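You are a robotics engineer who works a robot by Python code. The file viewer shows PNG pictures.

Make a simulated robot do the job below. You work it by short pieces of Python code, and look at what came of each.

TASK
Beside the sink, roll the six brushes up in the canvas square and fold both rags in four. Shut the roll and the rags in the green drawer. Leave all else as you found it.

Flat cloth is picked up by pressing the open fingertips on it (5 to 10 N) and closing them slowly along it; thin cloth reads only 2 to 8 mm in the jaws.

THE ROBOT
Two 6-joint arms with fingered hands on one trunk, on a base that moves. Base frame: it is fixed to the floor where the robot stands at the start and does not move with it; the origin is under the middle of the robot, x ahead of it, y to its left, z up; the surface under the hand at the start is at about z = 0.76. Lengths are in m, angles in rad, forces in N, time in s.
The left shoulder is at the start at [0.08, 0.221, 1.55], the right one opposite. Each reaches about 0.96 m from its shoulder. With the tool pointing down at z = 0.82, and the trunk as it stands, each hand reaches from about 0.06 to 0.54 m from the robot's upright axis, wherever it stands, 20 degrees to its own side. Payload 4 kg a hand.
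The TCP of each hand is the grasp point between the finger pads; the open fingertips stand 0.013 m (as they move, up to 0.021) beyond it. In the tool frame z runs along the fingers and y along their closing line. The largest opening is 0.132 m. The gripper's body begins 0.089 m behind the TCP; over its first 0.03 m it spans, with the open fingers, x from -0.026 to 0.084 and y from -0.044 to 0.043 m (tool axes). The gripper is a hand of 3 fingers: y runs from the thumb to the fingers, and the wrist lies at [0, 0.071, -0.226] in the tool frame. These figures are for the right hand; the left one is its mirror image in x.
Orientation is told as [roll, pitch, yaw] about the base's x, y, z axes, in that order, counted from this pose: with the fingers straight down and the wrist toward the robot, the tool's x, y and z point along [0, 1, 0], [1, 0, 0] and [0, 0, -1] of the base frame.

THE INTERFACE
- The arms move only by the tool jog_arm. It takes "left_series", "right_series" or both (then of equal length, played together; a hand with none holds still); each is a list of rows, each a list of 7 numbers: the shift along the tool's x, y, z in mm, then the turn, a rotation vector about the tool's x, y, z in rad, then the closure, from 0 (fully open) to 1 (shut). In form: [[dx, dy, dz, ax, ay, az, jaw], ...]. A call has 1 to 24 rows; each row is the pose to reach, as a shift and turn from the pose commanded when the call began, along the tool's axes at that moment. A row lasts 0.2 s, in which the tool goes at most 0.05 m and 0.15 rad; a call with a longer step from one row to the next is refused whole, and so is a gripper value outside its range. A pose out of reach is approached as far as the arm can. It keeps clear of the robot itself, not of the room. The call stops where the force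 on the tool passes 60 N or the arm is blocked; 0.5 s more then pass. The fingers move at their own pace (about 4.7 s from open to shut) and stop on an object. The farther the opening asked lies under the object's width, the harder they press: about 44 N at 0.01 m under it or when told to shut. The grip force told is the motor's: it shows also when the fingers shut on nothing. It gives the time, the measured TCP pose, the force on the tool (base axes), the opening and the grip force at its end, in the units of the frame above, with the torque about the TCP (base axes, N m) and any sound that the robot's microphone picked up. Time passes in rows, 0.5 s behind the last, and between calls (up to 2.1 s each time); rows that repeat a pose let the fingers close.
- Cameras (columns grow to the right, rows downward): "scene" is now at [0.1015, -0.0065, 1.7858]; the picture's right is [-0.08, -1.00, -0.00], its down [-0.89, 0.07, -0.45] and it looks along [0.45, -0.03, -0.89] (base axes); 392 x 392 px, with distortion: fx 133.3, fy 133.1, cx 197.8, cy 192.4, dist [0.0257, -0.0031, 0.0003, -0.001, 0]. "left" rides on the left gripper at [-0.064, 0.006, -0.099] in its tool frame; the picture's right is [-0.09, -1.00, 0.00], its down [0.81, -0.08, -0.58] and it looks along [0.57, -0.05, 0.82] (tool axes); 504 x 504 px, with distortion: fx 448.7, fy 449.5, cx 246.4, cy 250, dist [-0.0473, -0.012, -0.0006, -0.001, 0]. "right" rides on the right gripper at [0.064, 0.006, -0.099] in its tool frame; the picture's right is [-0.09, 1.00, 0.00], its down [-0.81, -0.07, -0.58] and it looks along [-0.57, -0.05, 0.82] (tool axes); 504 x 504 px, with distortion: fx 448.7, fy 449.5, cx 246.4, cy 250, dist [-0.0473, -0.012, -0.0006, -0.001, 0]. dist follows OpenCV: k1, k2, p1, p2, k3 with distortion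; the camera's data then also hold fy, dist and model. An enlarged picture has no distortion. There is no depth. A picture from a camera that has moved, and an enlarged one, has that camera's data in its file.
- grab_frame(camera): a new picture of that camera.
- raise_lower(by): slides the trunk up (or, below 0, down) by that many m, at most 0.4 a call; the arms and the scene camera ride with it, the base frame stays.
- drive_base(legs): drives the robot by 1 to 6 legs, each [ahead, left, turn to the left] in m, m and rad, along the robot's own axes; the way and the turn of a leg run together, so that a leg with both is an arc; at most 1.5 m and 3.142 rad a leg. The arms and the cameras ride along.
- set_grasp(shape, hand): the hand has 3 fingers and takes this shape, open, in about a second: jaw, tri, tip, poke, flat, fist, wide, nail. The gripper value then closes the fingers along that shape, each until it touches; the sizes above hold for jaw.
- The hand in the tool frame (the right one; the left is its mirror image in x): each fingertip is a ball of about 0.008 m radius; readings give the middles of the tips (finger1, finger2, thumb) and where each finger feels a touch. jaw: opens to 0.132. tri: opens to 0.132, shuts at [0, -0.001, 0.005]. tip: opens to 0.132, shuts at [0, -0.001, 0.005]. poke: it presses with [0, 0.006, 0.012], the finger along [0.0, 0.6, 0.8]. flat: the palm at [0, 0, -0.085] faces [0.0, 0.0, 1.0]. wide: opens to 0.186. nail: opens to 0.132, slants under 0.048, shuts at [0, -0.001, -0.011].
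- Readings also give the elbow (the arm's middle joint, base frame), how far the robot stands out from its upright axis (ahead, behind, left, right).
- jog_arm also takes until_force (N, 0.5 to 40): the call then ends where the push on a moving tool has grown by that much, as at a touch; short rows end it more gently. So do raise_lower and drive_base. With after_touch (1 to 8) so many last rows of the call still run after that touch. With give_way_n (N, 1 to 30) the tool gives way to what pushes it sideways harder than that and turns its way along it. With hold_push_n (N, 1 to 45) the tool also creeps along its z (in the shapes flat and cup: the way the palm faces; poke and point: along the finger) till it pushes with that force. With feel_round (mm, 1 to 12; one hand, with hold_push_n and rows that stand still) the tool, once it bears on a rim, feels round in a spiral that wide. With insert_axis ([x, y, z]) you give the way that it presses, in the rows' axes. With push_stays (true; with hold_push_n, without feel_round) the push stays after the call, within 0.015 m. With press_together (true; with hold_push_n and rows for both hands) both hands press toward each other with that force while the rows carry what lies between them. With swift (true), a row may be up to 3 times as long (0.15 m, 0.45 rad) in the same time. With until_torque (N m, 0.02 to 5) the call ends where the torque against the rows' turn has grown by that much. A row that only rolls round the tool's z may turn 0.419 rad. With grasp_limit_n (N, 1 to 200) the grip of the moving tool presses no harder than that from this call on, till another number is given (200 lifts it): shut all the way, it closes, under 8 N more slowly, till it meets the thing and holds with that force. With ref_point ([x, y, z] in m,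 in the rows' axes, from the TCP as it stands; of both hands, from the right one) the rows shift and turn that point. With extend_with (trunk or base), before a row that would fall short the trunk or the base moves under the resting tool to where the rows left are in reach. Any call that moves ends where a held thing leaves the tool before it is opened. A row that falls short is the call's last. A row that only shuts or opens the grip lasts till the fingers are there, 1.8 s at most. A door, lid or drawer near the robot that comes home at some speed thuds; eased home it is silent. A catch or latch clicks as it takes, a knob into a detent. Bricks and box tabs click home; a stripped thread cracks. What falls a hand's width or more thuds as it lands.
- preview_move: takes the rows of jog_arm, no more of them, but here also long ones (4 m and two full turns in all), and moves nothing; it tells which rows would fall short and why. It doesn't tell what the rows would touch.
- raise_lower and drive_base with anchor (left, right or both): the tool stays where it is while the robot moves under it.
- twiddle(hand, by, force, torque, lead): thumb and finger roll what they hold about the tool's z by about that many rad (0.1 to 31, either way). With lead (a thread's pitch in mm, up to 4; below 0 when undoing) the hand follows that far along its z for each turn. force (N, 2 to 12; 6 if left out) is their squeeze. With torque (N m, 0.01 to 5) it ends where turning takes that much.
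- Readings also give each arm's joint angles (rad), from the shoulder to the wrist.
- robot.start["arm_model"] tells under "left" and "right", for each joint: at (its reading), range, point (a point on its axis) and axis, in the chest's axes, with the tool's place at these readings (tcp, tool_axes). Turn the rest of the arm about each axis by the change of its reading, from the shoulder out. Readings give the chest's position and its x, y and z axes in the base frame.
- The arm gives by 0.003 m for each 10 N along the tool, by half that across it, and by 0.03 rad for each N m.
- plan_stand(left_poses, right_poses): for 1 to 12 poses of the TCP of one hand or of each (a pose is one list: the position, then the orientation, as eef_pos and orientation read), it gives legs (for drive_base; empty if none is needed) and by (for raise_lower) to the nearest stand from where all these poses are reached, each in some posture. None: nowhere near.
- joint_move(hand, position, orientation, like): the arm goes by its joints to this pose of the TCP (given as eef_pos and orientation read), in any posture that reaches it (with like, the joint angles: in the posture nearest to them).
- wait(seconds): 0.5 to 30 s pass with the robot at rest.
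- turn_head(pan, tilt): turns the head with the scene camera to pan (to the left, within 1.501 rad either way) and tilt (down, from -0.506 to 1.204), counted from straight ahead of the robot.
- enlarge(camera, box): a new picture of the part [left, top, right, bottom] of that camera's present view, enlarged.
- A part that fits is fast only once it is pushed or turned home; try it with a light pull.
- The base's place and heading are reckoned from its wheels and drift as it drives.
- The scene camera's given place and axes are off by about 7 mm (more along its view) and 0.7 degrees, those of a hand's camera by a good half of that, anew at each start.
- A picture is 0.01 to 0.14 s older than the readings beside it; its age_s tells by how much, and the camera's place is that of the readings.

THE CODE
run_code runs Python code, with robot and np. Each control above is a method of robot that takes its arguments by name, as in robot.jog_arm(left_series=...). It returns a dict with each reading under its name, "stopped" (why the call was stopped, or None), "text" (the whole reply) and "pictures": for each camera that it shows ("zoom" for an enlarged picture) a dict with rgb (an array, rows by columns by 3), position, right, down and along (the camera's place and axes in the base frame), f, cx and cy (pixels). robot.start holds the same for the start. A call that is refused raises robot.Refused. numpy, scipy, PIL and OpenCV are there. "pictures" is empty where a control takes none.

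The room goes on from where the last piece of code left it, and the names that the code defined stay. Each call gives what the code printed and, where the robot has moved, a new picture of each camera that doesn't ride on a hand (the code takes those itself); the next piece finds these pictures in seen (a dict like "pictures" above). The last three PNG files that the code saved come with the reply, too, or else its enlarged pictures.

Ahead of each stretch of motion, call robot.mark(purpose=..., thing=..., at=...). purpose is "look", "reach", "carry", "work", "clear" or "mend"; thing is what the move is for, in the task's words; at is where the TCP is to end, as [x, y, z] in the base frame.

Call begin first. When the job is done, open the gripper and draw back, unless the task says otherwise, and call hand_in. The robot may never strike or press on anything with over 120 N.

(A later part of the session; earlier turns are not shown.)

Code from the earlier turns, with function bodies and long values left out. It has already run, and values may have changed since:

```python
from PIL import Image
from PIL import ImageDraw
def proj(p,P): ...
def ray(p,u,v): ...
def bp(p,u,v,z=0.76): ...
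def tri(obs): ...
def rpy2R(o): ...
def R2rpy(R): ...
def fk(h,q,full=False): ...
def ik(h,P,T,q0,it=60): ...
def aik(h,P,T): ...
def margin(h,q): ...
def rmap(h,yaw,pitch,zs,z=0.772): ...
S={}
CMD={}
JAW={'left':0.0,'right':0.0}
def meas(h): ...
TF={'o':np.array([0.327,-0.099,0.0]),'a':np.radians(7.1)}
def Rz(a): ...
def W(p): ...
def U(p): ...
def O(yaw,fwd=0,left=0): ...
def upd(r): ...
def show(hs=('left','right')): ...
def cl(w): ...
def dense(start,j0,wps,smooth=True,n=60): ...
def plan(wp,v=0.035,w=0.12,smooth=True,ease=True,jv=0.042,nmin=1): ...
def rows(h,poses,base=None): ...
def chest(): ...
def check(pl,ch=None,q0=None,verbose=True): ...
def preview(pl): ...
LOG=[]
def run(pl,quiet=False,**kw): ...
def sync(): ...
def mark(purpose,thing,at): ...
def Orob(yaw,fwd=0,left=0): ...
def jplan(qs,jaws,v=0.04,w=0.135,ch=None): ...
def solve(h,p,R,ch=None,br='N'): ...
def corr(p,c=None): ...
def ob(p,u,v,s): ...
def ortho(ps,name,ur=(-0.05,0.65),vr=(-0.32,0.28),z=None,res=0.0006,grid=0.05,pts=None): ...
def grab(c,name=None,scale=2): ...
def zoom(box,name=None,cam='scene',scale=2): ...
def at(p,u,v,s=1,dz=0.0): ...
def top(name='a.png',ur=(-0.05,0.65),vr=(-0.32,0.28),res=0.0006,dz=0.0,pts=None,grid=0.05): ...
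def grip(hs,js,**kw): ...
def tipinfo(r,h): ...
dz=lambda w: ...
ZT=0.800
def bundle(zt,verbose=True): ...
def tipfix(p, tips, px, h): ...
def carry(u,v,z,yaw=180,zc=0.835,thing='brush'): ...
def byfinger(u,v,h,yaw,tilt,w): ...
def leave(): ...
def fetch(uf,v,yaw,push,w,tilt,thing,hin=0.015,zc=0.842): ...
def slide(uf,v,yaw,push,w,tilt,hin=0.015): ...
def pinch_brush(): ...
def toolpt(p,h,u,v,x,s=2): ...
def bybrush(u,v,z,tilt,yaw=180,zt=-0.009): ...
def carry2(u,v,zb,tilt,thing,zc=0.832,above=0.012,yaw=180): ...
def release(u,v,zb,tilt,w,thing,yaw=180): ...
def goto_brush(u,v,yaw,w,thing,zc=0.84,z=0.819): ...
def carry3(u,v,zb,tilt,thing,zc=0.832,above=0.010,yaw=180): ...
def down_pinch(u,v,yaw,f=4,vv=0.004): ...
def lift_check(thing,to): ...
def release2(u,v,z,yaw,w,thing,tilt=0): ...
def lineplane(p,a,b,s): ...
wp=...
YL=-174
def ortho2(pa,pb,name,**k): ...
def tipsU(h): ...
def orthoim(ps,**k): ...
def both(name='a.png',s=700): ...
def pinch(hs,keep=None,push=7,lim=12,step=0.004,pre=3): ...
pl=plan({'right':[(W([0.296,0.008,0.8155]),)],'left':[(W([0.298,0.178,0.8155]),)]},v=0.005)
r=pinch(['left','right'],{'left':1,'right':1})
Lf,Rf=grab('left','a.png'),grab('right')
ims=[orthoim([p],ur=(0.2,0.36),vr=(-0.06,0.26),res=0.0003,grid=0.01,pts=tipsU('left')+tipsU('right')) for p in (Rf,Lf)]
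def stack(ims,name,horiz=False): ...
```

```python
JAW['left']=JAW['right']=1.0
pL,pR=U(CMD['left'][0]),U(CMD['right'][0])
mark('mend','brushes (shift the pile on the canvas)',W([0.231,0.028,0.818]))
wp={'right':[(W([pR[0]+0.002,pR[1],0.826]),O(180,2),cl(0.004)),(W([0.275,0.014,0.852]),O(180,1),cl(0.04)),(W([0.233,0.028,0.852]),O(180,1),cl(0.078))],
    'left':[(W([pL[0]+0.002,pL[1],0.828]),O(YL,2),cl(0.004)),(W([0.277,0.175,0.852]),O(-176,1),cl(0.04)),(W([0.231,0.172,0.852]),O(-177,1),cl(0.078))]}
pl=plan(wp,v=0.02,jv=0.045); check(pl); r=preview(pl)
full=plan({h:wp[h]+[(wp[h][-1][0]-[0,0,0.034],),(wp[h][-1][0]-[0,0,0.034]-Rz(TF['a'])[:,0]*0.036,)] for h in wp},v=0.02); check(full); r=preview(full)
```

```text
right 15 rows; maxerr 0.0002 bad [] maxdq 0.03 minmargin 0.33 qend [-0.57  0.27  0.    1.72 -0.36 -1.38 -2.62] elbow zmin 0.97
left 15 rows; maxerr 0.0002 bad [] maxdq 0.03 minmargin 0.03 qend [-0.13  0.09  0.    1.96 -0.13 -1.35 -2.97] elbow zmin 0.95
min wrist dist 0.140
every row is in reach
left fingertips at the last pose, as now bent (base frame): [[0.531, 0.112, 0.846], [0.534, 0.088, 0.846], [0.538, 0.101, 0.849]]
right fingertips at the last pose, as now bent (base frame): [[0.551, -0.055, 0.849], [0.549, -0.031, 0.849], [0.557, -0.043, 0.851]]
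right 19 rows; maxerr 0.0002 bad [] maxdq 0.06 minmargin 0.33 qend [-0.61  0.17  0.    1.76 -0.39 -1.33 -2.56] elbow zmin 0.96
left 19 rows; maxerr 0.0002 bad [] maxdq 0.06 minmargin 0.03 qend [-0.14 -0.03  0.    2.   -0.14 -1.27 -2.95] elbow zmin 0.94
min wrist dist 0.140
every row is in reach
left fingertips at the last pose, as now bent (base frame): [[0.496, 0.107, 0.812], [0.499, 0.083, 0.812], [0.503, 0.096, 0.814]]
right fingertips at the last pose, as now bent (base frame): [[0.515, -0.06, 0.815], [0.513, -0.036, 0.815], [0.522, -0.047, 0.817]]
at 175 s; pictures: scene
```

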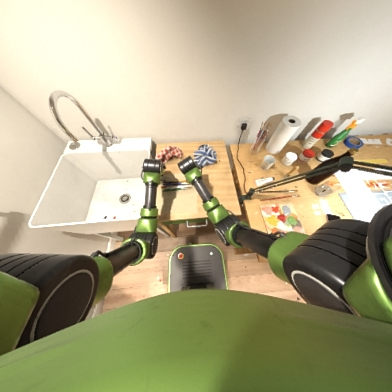

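```python
r=robot.grab_frame(camera='right'); print(r['text'][:300]); show()
pl=plan(wp,v=0.02,jv=0.045); check(pl); r=run(pl)
Lf,Rf=both('a.png')
stack([orthoim([p],z=ZT+0.008,ur=(0.17,0.34),vr=(-0.06,0.26),res=0.0003,grid=0.01,pts=tipsU('left')+tipsU('right')) for p in (Rf,Lf)],'b.png')
```

```text
taken
left uvz [0.2891 0.1769 0.8153] rpy [   0.4    3.2 -173.9] F [-0.9, -0.2, 2.1] w 0.0 g 11.5 q [-0.112, 0.178, 0.0, 1.74, -0.159, -1.176, -2.913]
right uvz [0.2851 0.0081 0.8118] rpy [-1.0e-01  3.1e+00  1.8e+02] F [-0.7, 0.4, 3.0] w 0.0038 g 12.0 q [-0.49, 0.312, 0.0, 1.543, -0.351, -1.183, -2.635]
t 174.9 stopped stopped in row 11 (right hand): the held thing left the tool; the commanded pose is now the measured one chest [0.0199, -0.1374, 1.3197]
right 15 rows; maxerr 0.0002 bad [] maxdq 0.03 minmargin 0.33 qend [-0.57  0.27  0.    1.72 -0.36 -1.38 -2.62] elbow zmin 0.97
left 15 rows; maxerr 0.0002 bad [] maxdq 0.03 minmargin 0.03 qend [-0.13  0.09  0.    1.96 -0.13 -1.35 -2.97] elbow zmin 0.95
min wrist dist 0.140
left joints allow a turn about the tool's z of: [0.0, -1.396] | right joints allow a turn about the tool's z of: [1.222, -0.349]
right uvz [0.2328 0.0275 0.8517] rpy [-1.000e-01  1.200e+00 -1.799e+02] F [0.4, 0.5, -0.2] w 0.0784 g 0.2 q [-0.574, 0.264, 0.0, 1.74, -0.368, -1.379, -2.62]
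left uvz [0.2309 0.1721 0.8511] rpy [ 1.000e-01  1.300e+00 -1.767e+02] F [-0.3, -0.1, 0.5] w 0.0778 g 0.2 q [-0.129, 0.08, 0.0, 1.979, -0.127, -1.347, -2.967]
t 178.7 stopped None chest [0.0202, -0.1373, 1.3198]
at 179 s; pictures: scene, a.png, b.png
```

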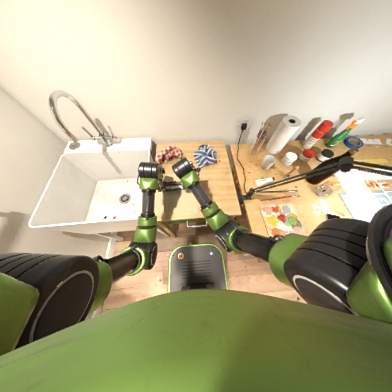

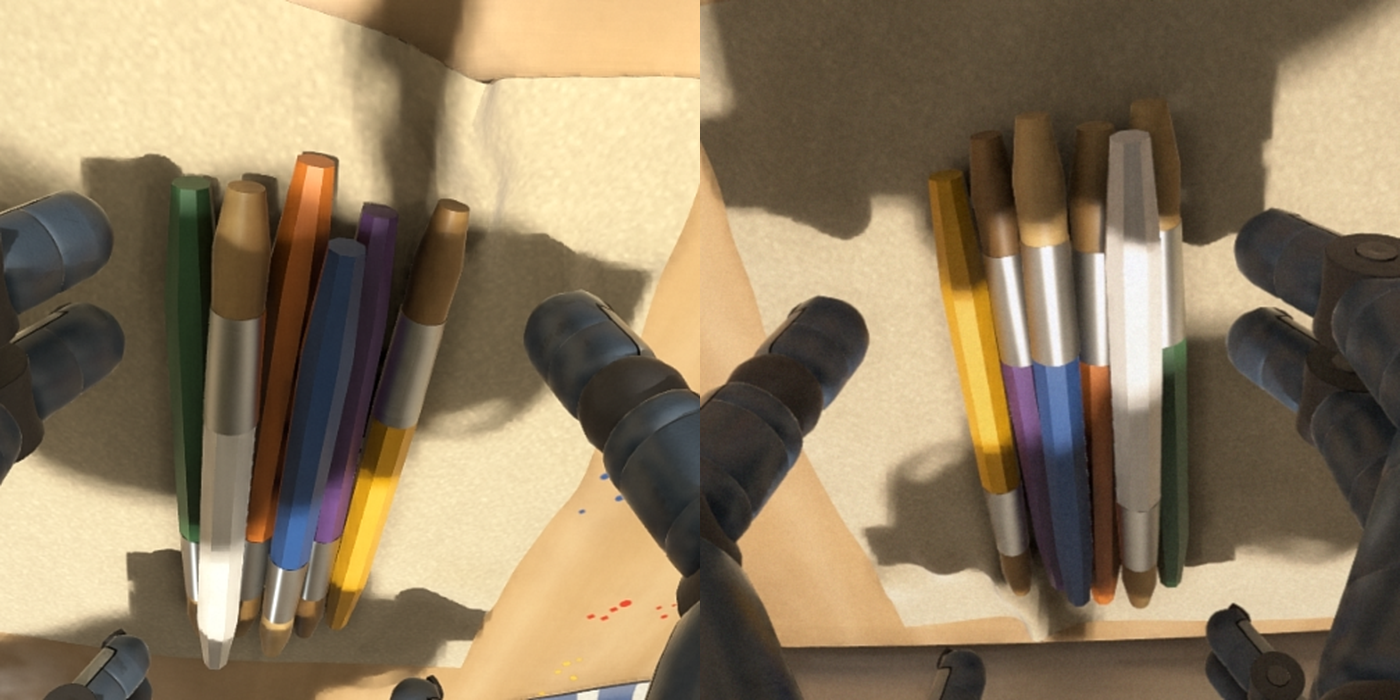

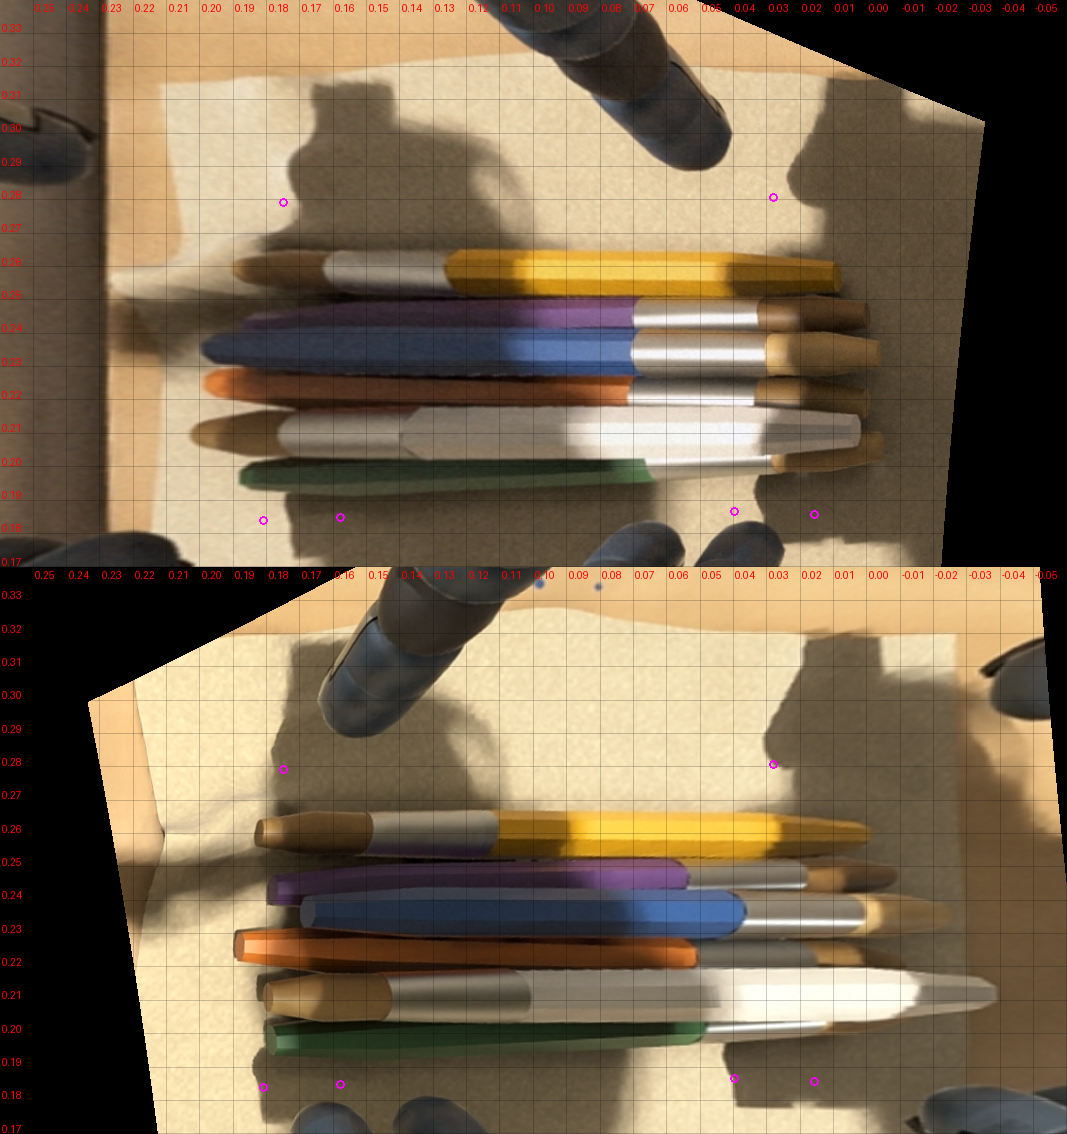

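```python
pl=plan({'right':[(W([0.2325,0.028,0.83]),None,cl(0.082)),(W([0.2325,0.028,0.8185]),)],'left':[(W([0.2295,0.170,0.83]),None,cl(0.082)),(W([0.2295,0.170,0.8185]),)]},v=0.008); r=run(pl); tipinfo(r,'left'); tipinfo(r,'right')
# close with the fingers nearly still, so the thumbs begin the shift
pl=plan({'right':[(W([0.2255,0.028,0.8185]),None,cl(0.058))],'left':[(W([0.2235,0.170,0.8185]),None,cl(0.058))]},v=0.004,jv=0.03,ease=False); r=run(pl,grasp_limit_n=8); tipinfo(r,'left'); tipinfo(r,'right')
Lf,Rf=both('a.png')
pl=plan({'right':[(W([0.196,0.028,0.8185]),)],'left':[(W([0.196,0.170,0.8185]),)]},v=0.003); r=run(pl); tipinfo(r,'left'); tipinfo(r,'right')
Lf,Rf=both('b.png')
zs=top('c.png',ur=(0.0,0.36),vr=(-0.08,0.28),res=0.0004,grid=0.02)
```

```text
left joints allow a turn about the tool's z of: [0.0, -1.571] | right joints allow a turn about the tool's z of: [1.396, -0.349]
right uvz [0.2321 0.028  0.8186] rpy [-1.0e-01  1.2e+00  1.8e+02] F [0.0, 0.4, 0.0] w 0.0822 g 0.0 q [-0.576, 0.241, 0.0, 1.674, -0.377, -1.295, -2.585]
left uvz [0.2291 0.17   0.8179] rpy [ 1.000e-01  1.200e+00 -1.767e+02] F [-1.2, 0.0, -0.5] w 0.0816 g 0.0 q [-0.136, 0.047, 0.0, 1.916, -0.136, -1.255, -2.948]
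t 180.3 stopped None chest [0.0201, -0.1373, 1.3198]
left tips z-ZT [0.0122, 0.0111, 0.0152] tool [[-0.0111, 0.0482, 0.0047], [0.0126, 0.0484, 0.0058], [0.0006, -0.0507, 0.0038]] touch None meanF None
right tips z-ZT [0.0119, 0.0113, 0.0154] tool [[0.0119, 0.0493, 0.0056], [-0.0125, 0.0481, 0.0063], [0.0005, -0.0506, 0.0043]] touch None meanF None
left joints allow a turn about the tool's z of: [0.0, -1.571] | right joints allow a turn about the tool's z of: [1.222, -0.349]
right uvz [0.2259 0.0276 0.8184] rpy [  -0.2    1.2 -179.9] F [0.1, -0.1, 0.0] w 0.055 g 0.1 q [-0.581, 0.225, 0.0, 1.693, -0.38, -1.3, -2.58]
left uvz [0.2236 0.1696 0.8183] rpy [ 1.000e-01  1.300e+00 -1.767e+02] F [-0.8, 0.2, 0.5] w 0.0582 g 0.0 q [-0.138, 0.035, 0.0, 1.932, -0.138, -1.257, -2.946]
t 182.7 stopped None chest [0.02, -0.1374, 1.3198]
left tips z-ZT [0.013, 0.0115, 0.0152] tool [[-0.0125, 0.0364, 0.0044], [0.012, 0.037, 0.006], [0.0002, -0.0395, 0.004]] touch None meanF None
right tips z-ZT [0.0124, 0.0127, 0.0149] tool [[0.0125, 0.0365, 0.0052], [-0.0114, 0.0363, 0.005], [0.0001, -0.0361, 0.0043]] touch None meanF None
left joints allow a turn about the tool's z of: [0.0, -1.396] | right joints allow a turn about the tool's z of: [1.222, -0.349]
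right uvz [0.196  0.0278 0.8186] rpy [ -0.2   1.3 180. ] F [0.1, 0.2, -0.1] w 0.0576 g 0.1 q [-0.62, 0.162, 0.0, 1.777, -0.401, -1.333, -2.553]
left uvz [0.1958 0.17   0.818 ] rpy [ 1.000e-01  1.300e+00 -1.767e+02] F [-0.6, -0.3, 0.6] w 0.0573 g 0.0 q [-0.148, -0.037, 0.0, 2.011, -0.143, -1.265, -2.937]
t 185.5 stopped None chest [0.0198, -0.1374, 1.3198]
left tips z-ZT [0.0127, 0.0112, 0.0151] tool [[-0.0125, 0.0364, 0.0044], [0.012, 0.037, 0.006], [0.0001, -0.0385, 0.0038]] touch None meanF None
right tips z-ZT [0.0126, 0.0125, 0.0155] tool [[0.0118, 0.0365, 0.0051], [-0.0124, 0.0367, 0.0053], [-0.0001, -0.0379, 0.004]] touch [None, None, [-0.0011, -0.032, 0.0097]] meanF None
at 185 s; pictures: scene, a.png, b.png, c.png
```

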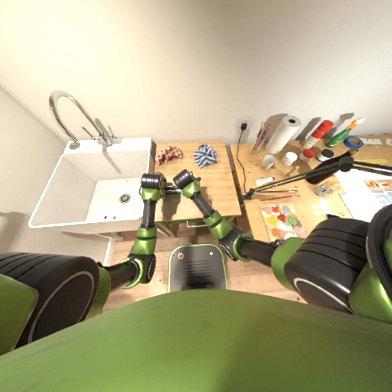

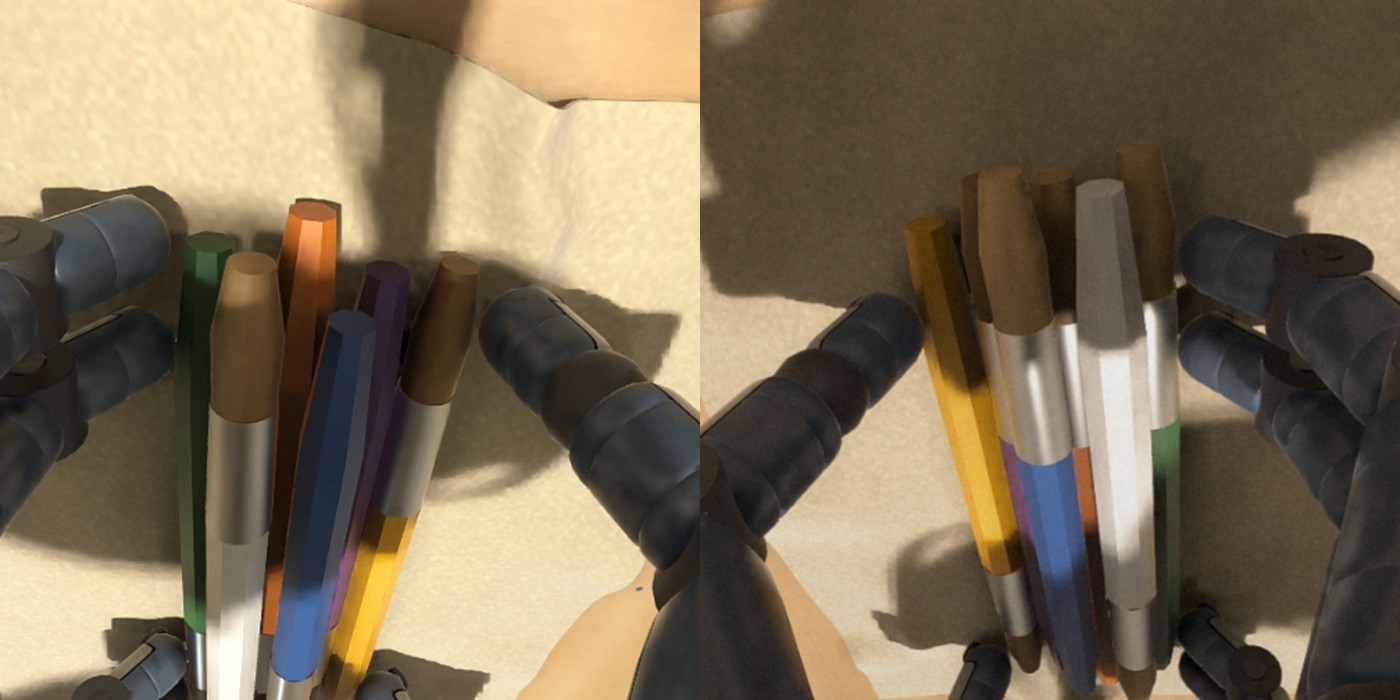

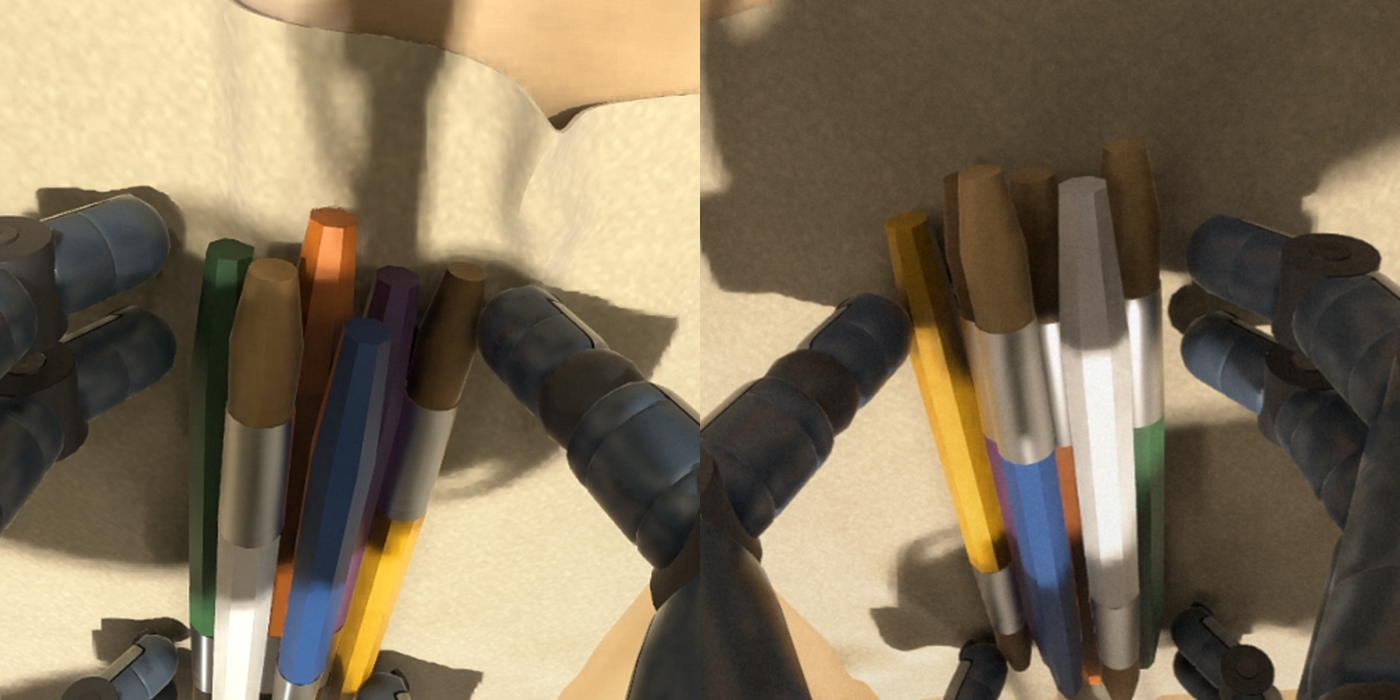

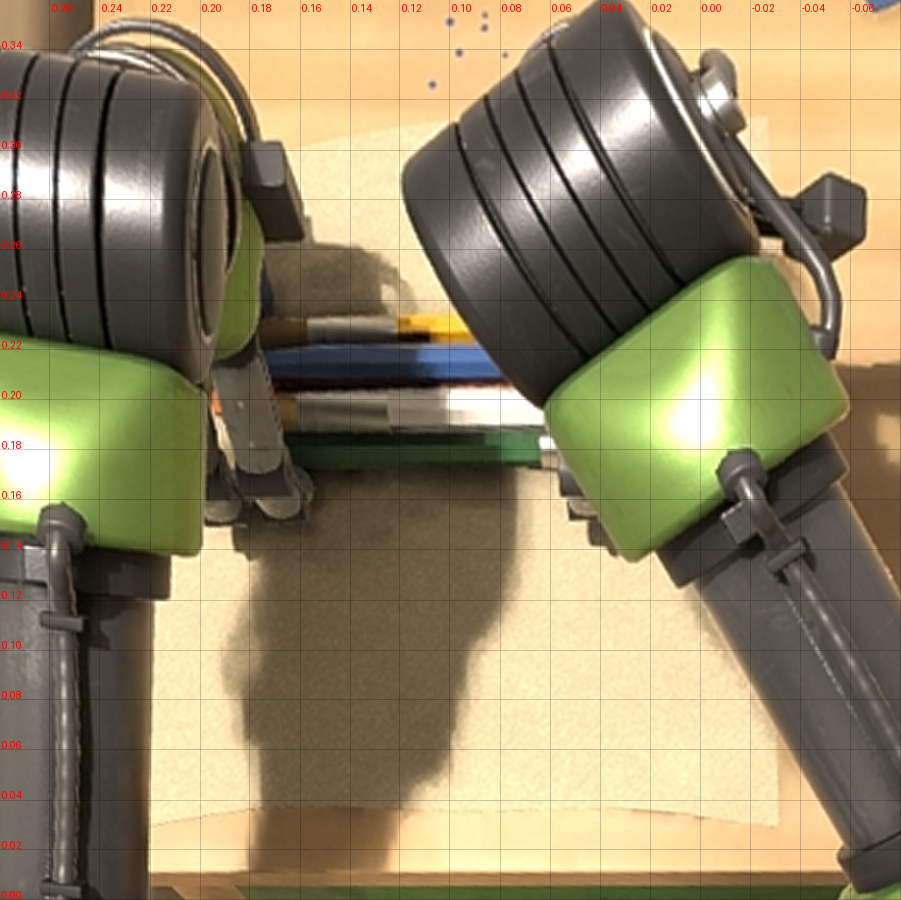

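```python
mark('reach','canvas (far edge)',W([0.275,0.008,0.815]))
wp={'right':[(W([0.197,0.028,0.824]),None,cl(0.070)),(W([0.20,0.027,0.85]),None,cl(0.070)),(W([0.265,0.014,0.852]),O(180,2),cl(0.052)),(W([0.275,0.012,0.832]),O(180,2),cl(0.046))],
    'left':[(W([0.197,0.170,0.824]),None,cl(0.070)),(W([0.20,0.171,0.85]),None,cl(0.070)),(W([0.262,0.174,0.852]),O(-176,2),cl(0.048)),(W([0.270,0.175,0.832]),O(-176,2),cl(0.04))]}
pl=plan(wp,v=0.02,jv=0.04); check(pl); r=run(pl)
Lf,Rf=both('a.png')
stack([orthoim([p],z=ZT+0.001,ur=(0.17,0.34),vr=(-0.06,0.26),res=0.0003,grid=0.01,pts=tipsU('left')+tipsU('right')) for p in (Rf,Lf)],'b.png')
```

```text
right 11 rows; maxerr 0.0002 bad [] maxdq 0.05 minmargin 0.34 qend [-0.5   0.32  0.    1.59 -0.34 -1.26 -2.65] elbow zmin 0.96
left 11 rows; maxerr 0.0001 bad [] maxdq 0.05 minmargin 0.04 qend [-0.12  0.16  0.    1.81 -0.13 -1.25 -2.96] elbow zmin 0.94
min wrist dist 0.138
left joints allow a turn about the tool's z of: [0.0, -1.571] | right joints allow a turn about the tool's z of: [1.396, -0.175]
right uvz [0.2747 0.0114 0.8318] rpy [   0.     1.9 -179.9] F [0.2, 0.5, 0.1] w 0.0458 g 0.1 q [-0.503, 0.314, 0.0, 1.604, -0.34, -1.267, -2.651]
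left uvz [0.2695 0.1748 0.8312] rpy [   0.3    2.  -176.3] F [0.4, 0.2, -0.2] w 0.0397 g 0.0 q [-0.112, 0.15, 0.0, 1.829, -0.124, -1.253, -2.964]
t 188.3 stopped None chest [0.0204, -0.1373, 1.3198]
at 188 s; pictures: scene, a.png, b.png
```

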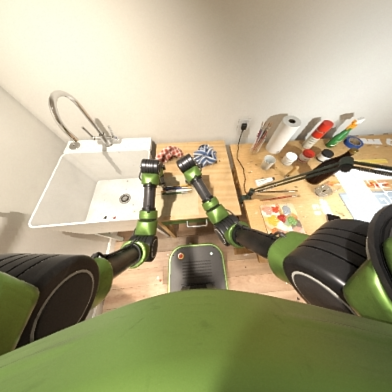

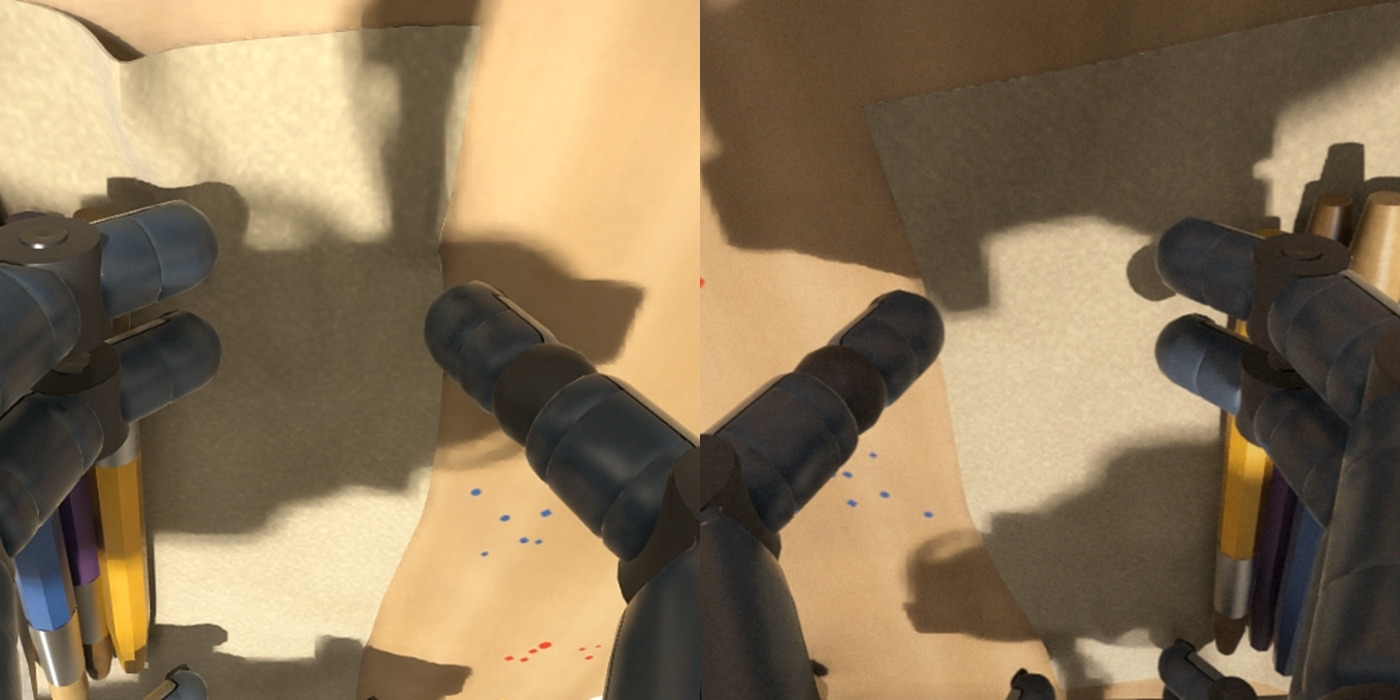

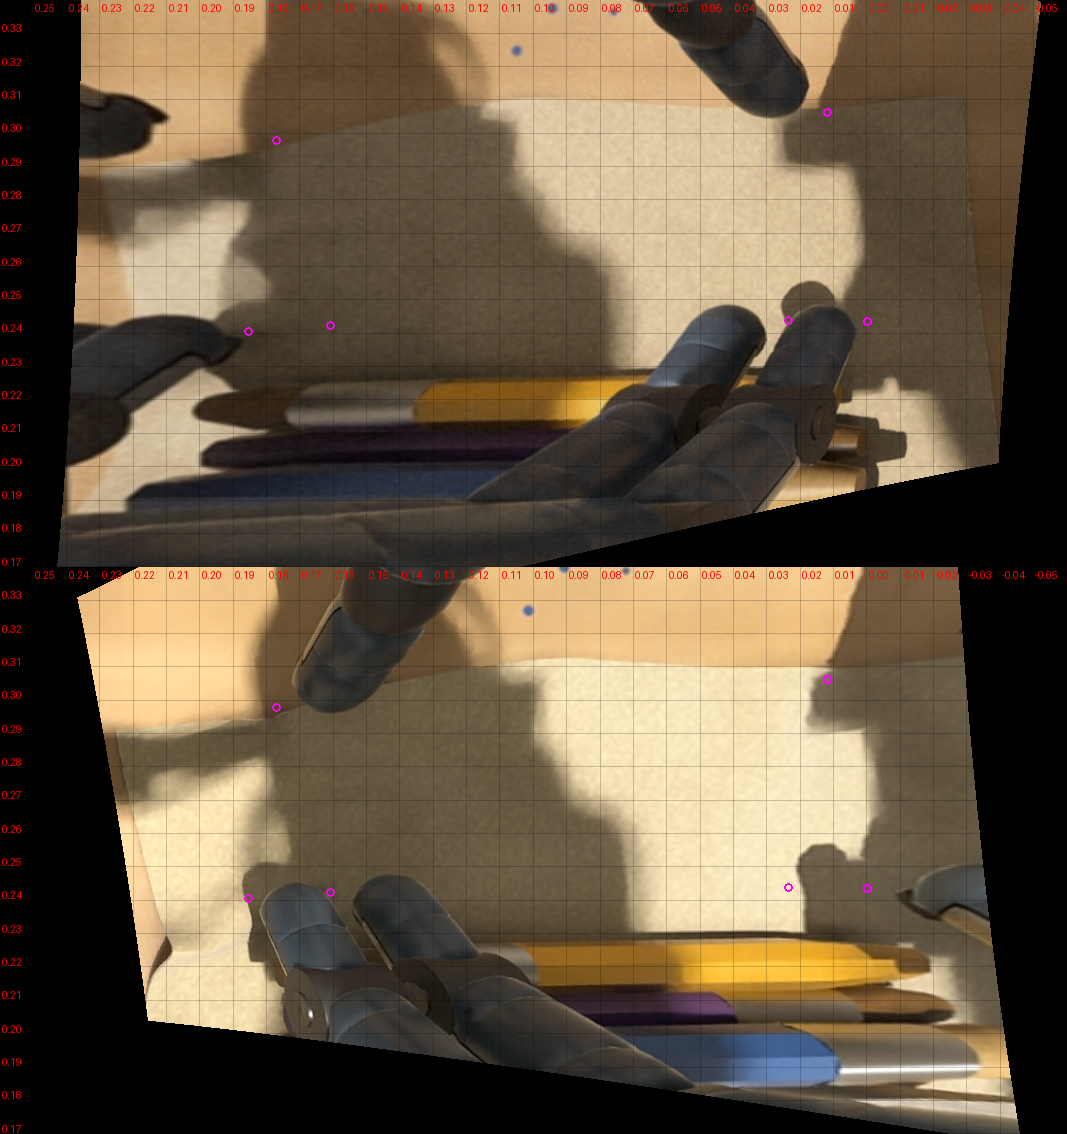

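```python
pl=plan({'right':[(W([0.2712,0.012,0.822]),None,cl(0.041)),(W([0.2712,0.012,0.8158]),)],'left':[(W([0.2655,0.166,0.822]),None,cl(0.036)),(W([0.2655,0.166,0.8160]),)]},v=0.005); r=run(pl); tipinfo(r,'right'); tipinfo(r,'left')
r=pinch(['left','right'],{'left':-1,'right':-1},push=9,lim=12,step=0.0035,pre=3)
both();
```

```text
left joints allow a turn about the tool's z of: [0.0, -1.571] | right joints allow a turn about the tool's z of: [1.571, -0.175]
right uvz [0.2707 0.0116 0.8163] rpy [-1.000e-01  1.900e+00 -1.799e+02] F [0.4, 0.3, 0.2] w 0.0422 g 0.0 q [-0.508, 0.297, 0.0, 1.585, -0.347, -1.232, -2.634]
left uvz [0.2654 0.166  0.816 ] rpy [   0.3    2.  -176.3] F [-0.5, 0.2, 0.0] w 0.0374 g 0.1 q [-0.134, 0.131, 0.0, 1.806, -0.141, -1.215, -2.937]
t 189.9 stopped None chest [0.0204, -0.1374, 1.3198]
right tips z-ZT [0.0102, 0.0106, 0.0129] tool [[0.0119, 0.0287, 0.0051], [-0.0122, 0.0291, 0.0048], [-0.0001, -0.0302, 0.0044]] touch None meanF None
left tips z-ZT [0.0096, 0.0105, 0.0129] tool [[-0.0117, 0.0269, 0.0054], [0.012, 0.0259, 0.0047], [-0.0003, -0.0269, 0.004]] touch None meanF None
left joints allow a turn about the tool's z of: [0.0, -1.745] | right joints allow a turn about the tool's z of: [1.745, -0.175]
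left uvz [0.2858 0.1669 0.8129] rpy [   0.     2.4 -175.9] F [-2.6, -1.8, 9.5] w 0.0045 g 12.4 q [-0.129, 0.182, 0.0, 1.728, -0.148, -1.183, -2.932]
right uvz [0.2952 0.0129 0.8148] rpy [  -0.4    2.5 -179.8] F [0.5, 0.8, 8.2] w 0.0 g 12.2 q [-0.485, 0.351, 0.0, 1.496, -0.337, -1.182, -2.641]
t 194.1 stopped None chest [0.0185, -0.1379, 1.3199]
left tips z-ZT [0.0095, 0.0099, 0.0112] tool [[-0.0123, 0.0048, 0.0032], [0.0123, 0.0075, 0.0027], [-0.0002, -0.0044, 0.0019]] touch [None, [0.012, 0.0259, -0.0014], None] meanF [-2.59, -1.54, 7.71]
right tips z-ZT [0.0098, 0.0097, 0.0098] tool [[0.0115, 0.0049, 0.0047], [-0.0128, 0.0059, 0.0049], [0.0001, -0.0042, 0.0052]] touch None meanF [-1.32, 0.29, 8.92]
at 194 s; pictures: scene, a.png
```

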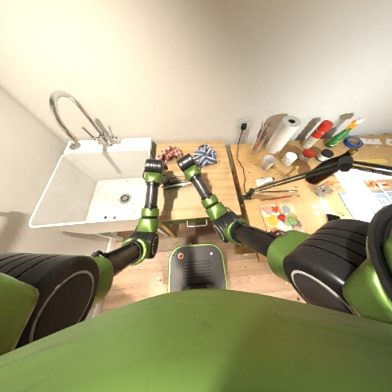

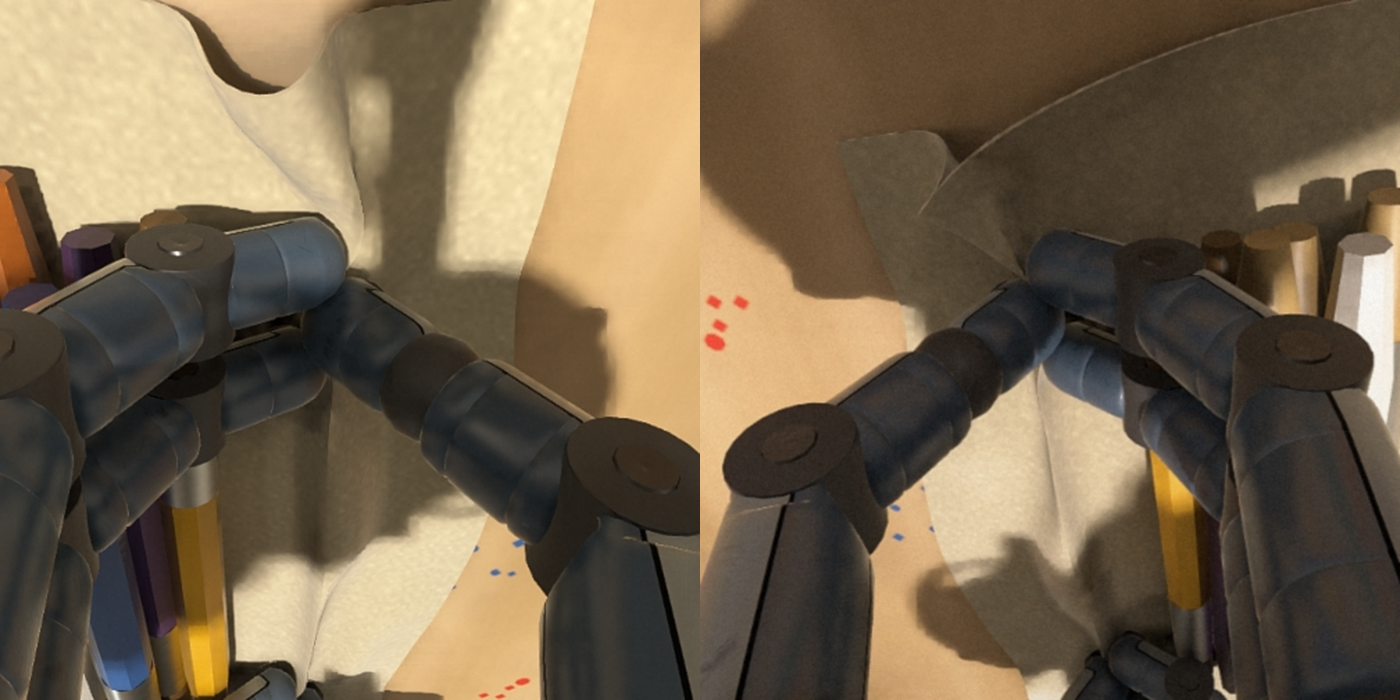

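```python
zs=top('c.png',ur=(0.05,0.40),vr=(-0.08,0.28),res=0.0004,grid=0.02)
mark('work','canvas (fold the far flap over the brushes)',W([0.24,0.012,0.85]))
pL,pR=U(meas('left')[0]),U(meas('right')[0])
pl=plan({'right':[(W([pR[0]-0.002,pR[1],0.833]),)],'left':[(W([pL[0]-0.002,pL[1],0.833]),)]},v=0.005); r=run(pl); tipinfo(r,'right'); tipinfo(r,'left')
both();
```

```text
left joints allow a turn about the tool's z of: [0.0, -1.571] | right joints allow a turn about the tool's z of: [1.571, -0.175]
right uvz [0.2915 0.0118 0.8298] rpy [  -0.2    2.1 -179.9] F [-0.3, 1.2, -0.9] w 0.0 g 11.9 q [-0.487, 0.349, 0.0, 1.546, -0.333, -1.236, -2.658]
left uvz [0.2836 0.1671 0.8316] rpy [ 1.000e-01  2.300e+00 -1.759e+02] F [-0.3, -1.4, -0.2] w 0.0042 g 11.5 q [-0.129, 0.185, 0.0, 1.784, -0.145, -1.241, -2.941]
t 195.9 stopped None chest [0.0205, -0.1373, 1.3198]
right tips z-ZT [0.0249, 0.024, 0.0248] tool [[0.0115, 0.0049, 0.0047], [-0.0125, 0.0058, 0.0056], [0.0001, -0.0042, 0.0052]] touch None meanF None
left tips z-ZT [0.0282, 0.0286, 0.0299] tool [[-0.0123, 0.0048, 0.0032], [0.0123, 0.0075, 0.0027], [-0.0002, -0.0044, 0.0019]] touch None meanF None
at 196 s; pictures: scene, c.png, a.png
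```

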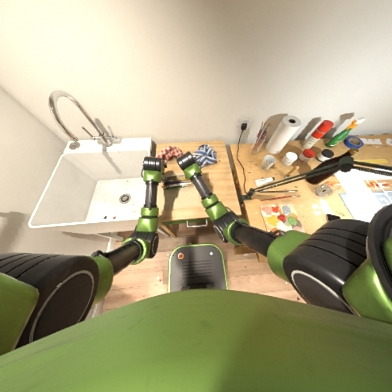

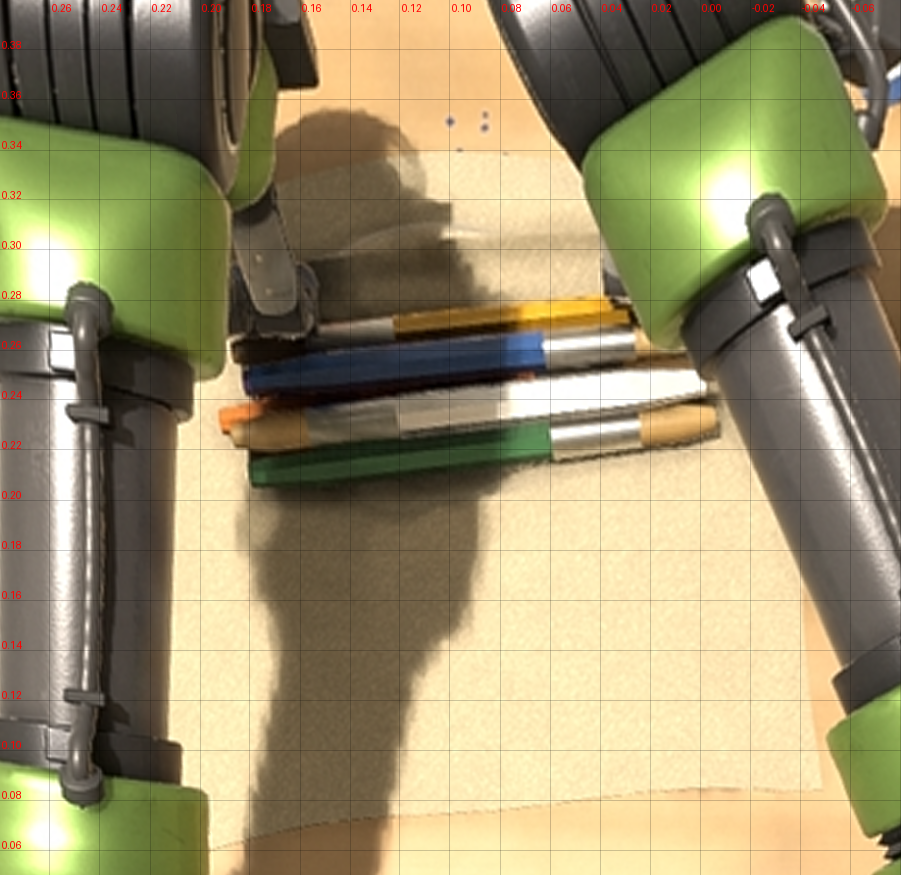

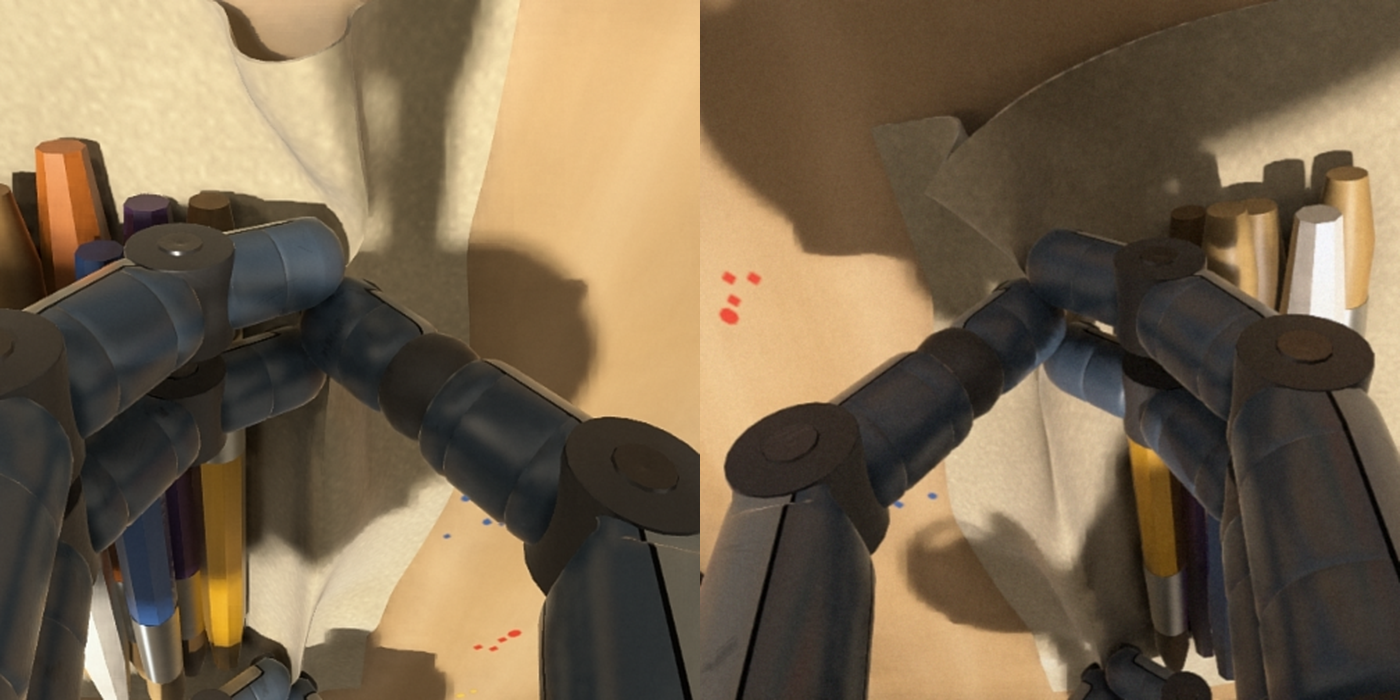

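```python
mark('mend','canvas (far edge)',W([0.32,0.012,0.815]))
pL,pR=U(CMD['left'][0]),U(CMD['right'][0])
pl=plan({'right':[(W([pR[0]+0.004,pR[1],0.820]),)],'left':[(W([pL[0]+0.006,pL[1],0.820]),)]},v=0.008); r=run(pl,quiet=True)
JAW['left']=JAW['right']=1.0
wp={'right':[(W([pR[0]+0.006,pR[1],0.823]),None,cl(0.014)),(W([pR[0]+0.012,pR[1],0.84]),O(183,0),cl(0.022)),(W([0.322,0.008,0.838]),)],
    'left':[(W([pL[0]+0.008,pL[1],0.823]),None,cl(0.016)),(W([pL[0]+0.014,pL[1],0.84]),O(-176,0),cl(0.022)),(W([0.314,0.168,0.838]),)]}
pl=plan(wp,v=0.015,jv=0.04); check(pl); r=run(pl)
Lf,Rf=both('a.png')
stack([orthoim([p],z=ZT+0.001,ur=(0.22,0.38),vr=(-0.07,0.26),res=0.0003,grid=0.01,pts=tipsU('left')+tipsU('right')) for p in (Rf,Lf)],'b.png')
```

```text
left joints allow a turn about the tool's z of: [0.0, -1.571] | right joints allow a turn about the tool's z of: [1.571, -0.175]
right 7 rows; maxerr 0.0001 bad [] maxdq 0.05 minmargin 0.25 qend [-0.44  0.45  0.    1.42 -0.26 -1.22 -2.75] elbow zmin 0.98
left 7 rows; maxerr 0.0001 bad [] maxdq 0.05 minmargin 0.05 qend [-0.12  0.3   0.    1.65 -0.13 -1.26 -2.96] elbow zmin 0.96
min wrist dist 0.149
left joints allow a turn about the tool's z of: [0.0, -1.571] | right joints allow a turn about the tool's z of: [1.745, -0.175]
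right uvz [0.3203 0.0069 0.835 ] rpy [-4.00e-01 -1.00e-01 -1.77e+02] F [-0.1, 0.3, -0.3] w 0.0218 g 0.1 q [-0.44, 0.433, 0.0, 1.445, -0.253, -1.223, -2.751]
left uvz [0.3134 0.1687 0.8362] rpy [-2.000e-01  1.000e-01 -1.759e+02] F [-0.3, -0.2, 0.0] w 0.0214 g 0.0 q [-0.117, 0.286, 0.0, 1.669, -0.133, -1.264, -2.957]
t 199.3 stopped None chest [0.0214, -0.1372, 1.3198]
at 199 s; pictures: scene, a.png, b.png
```

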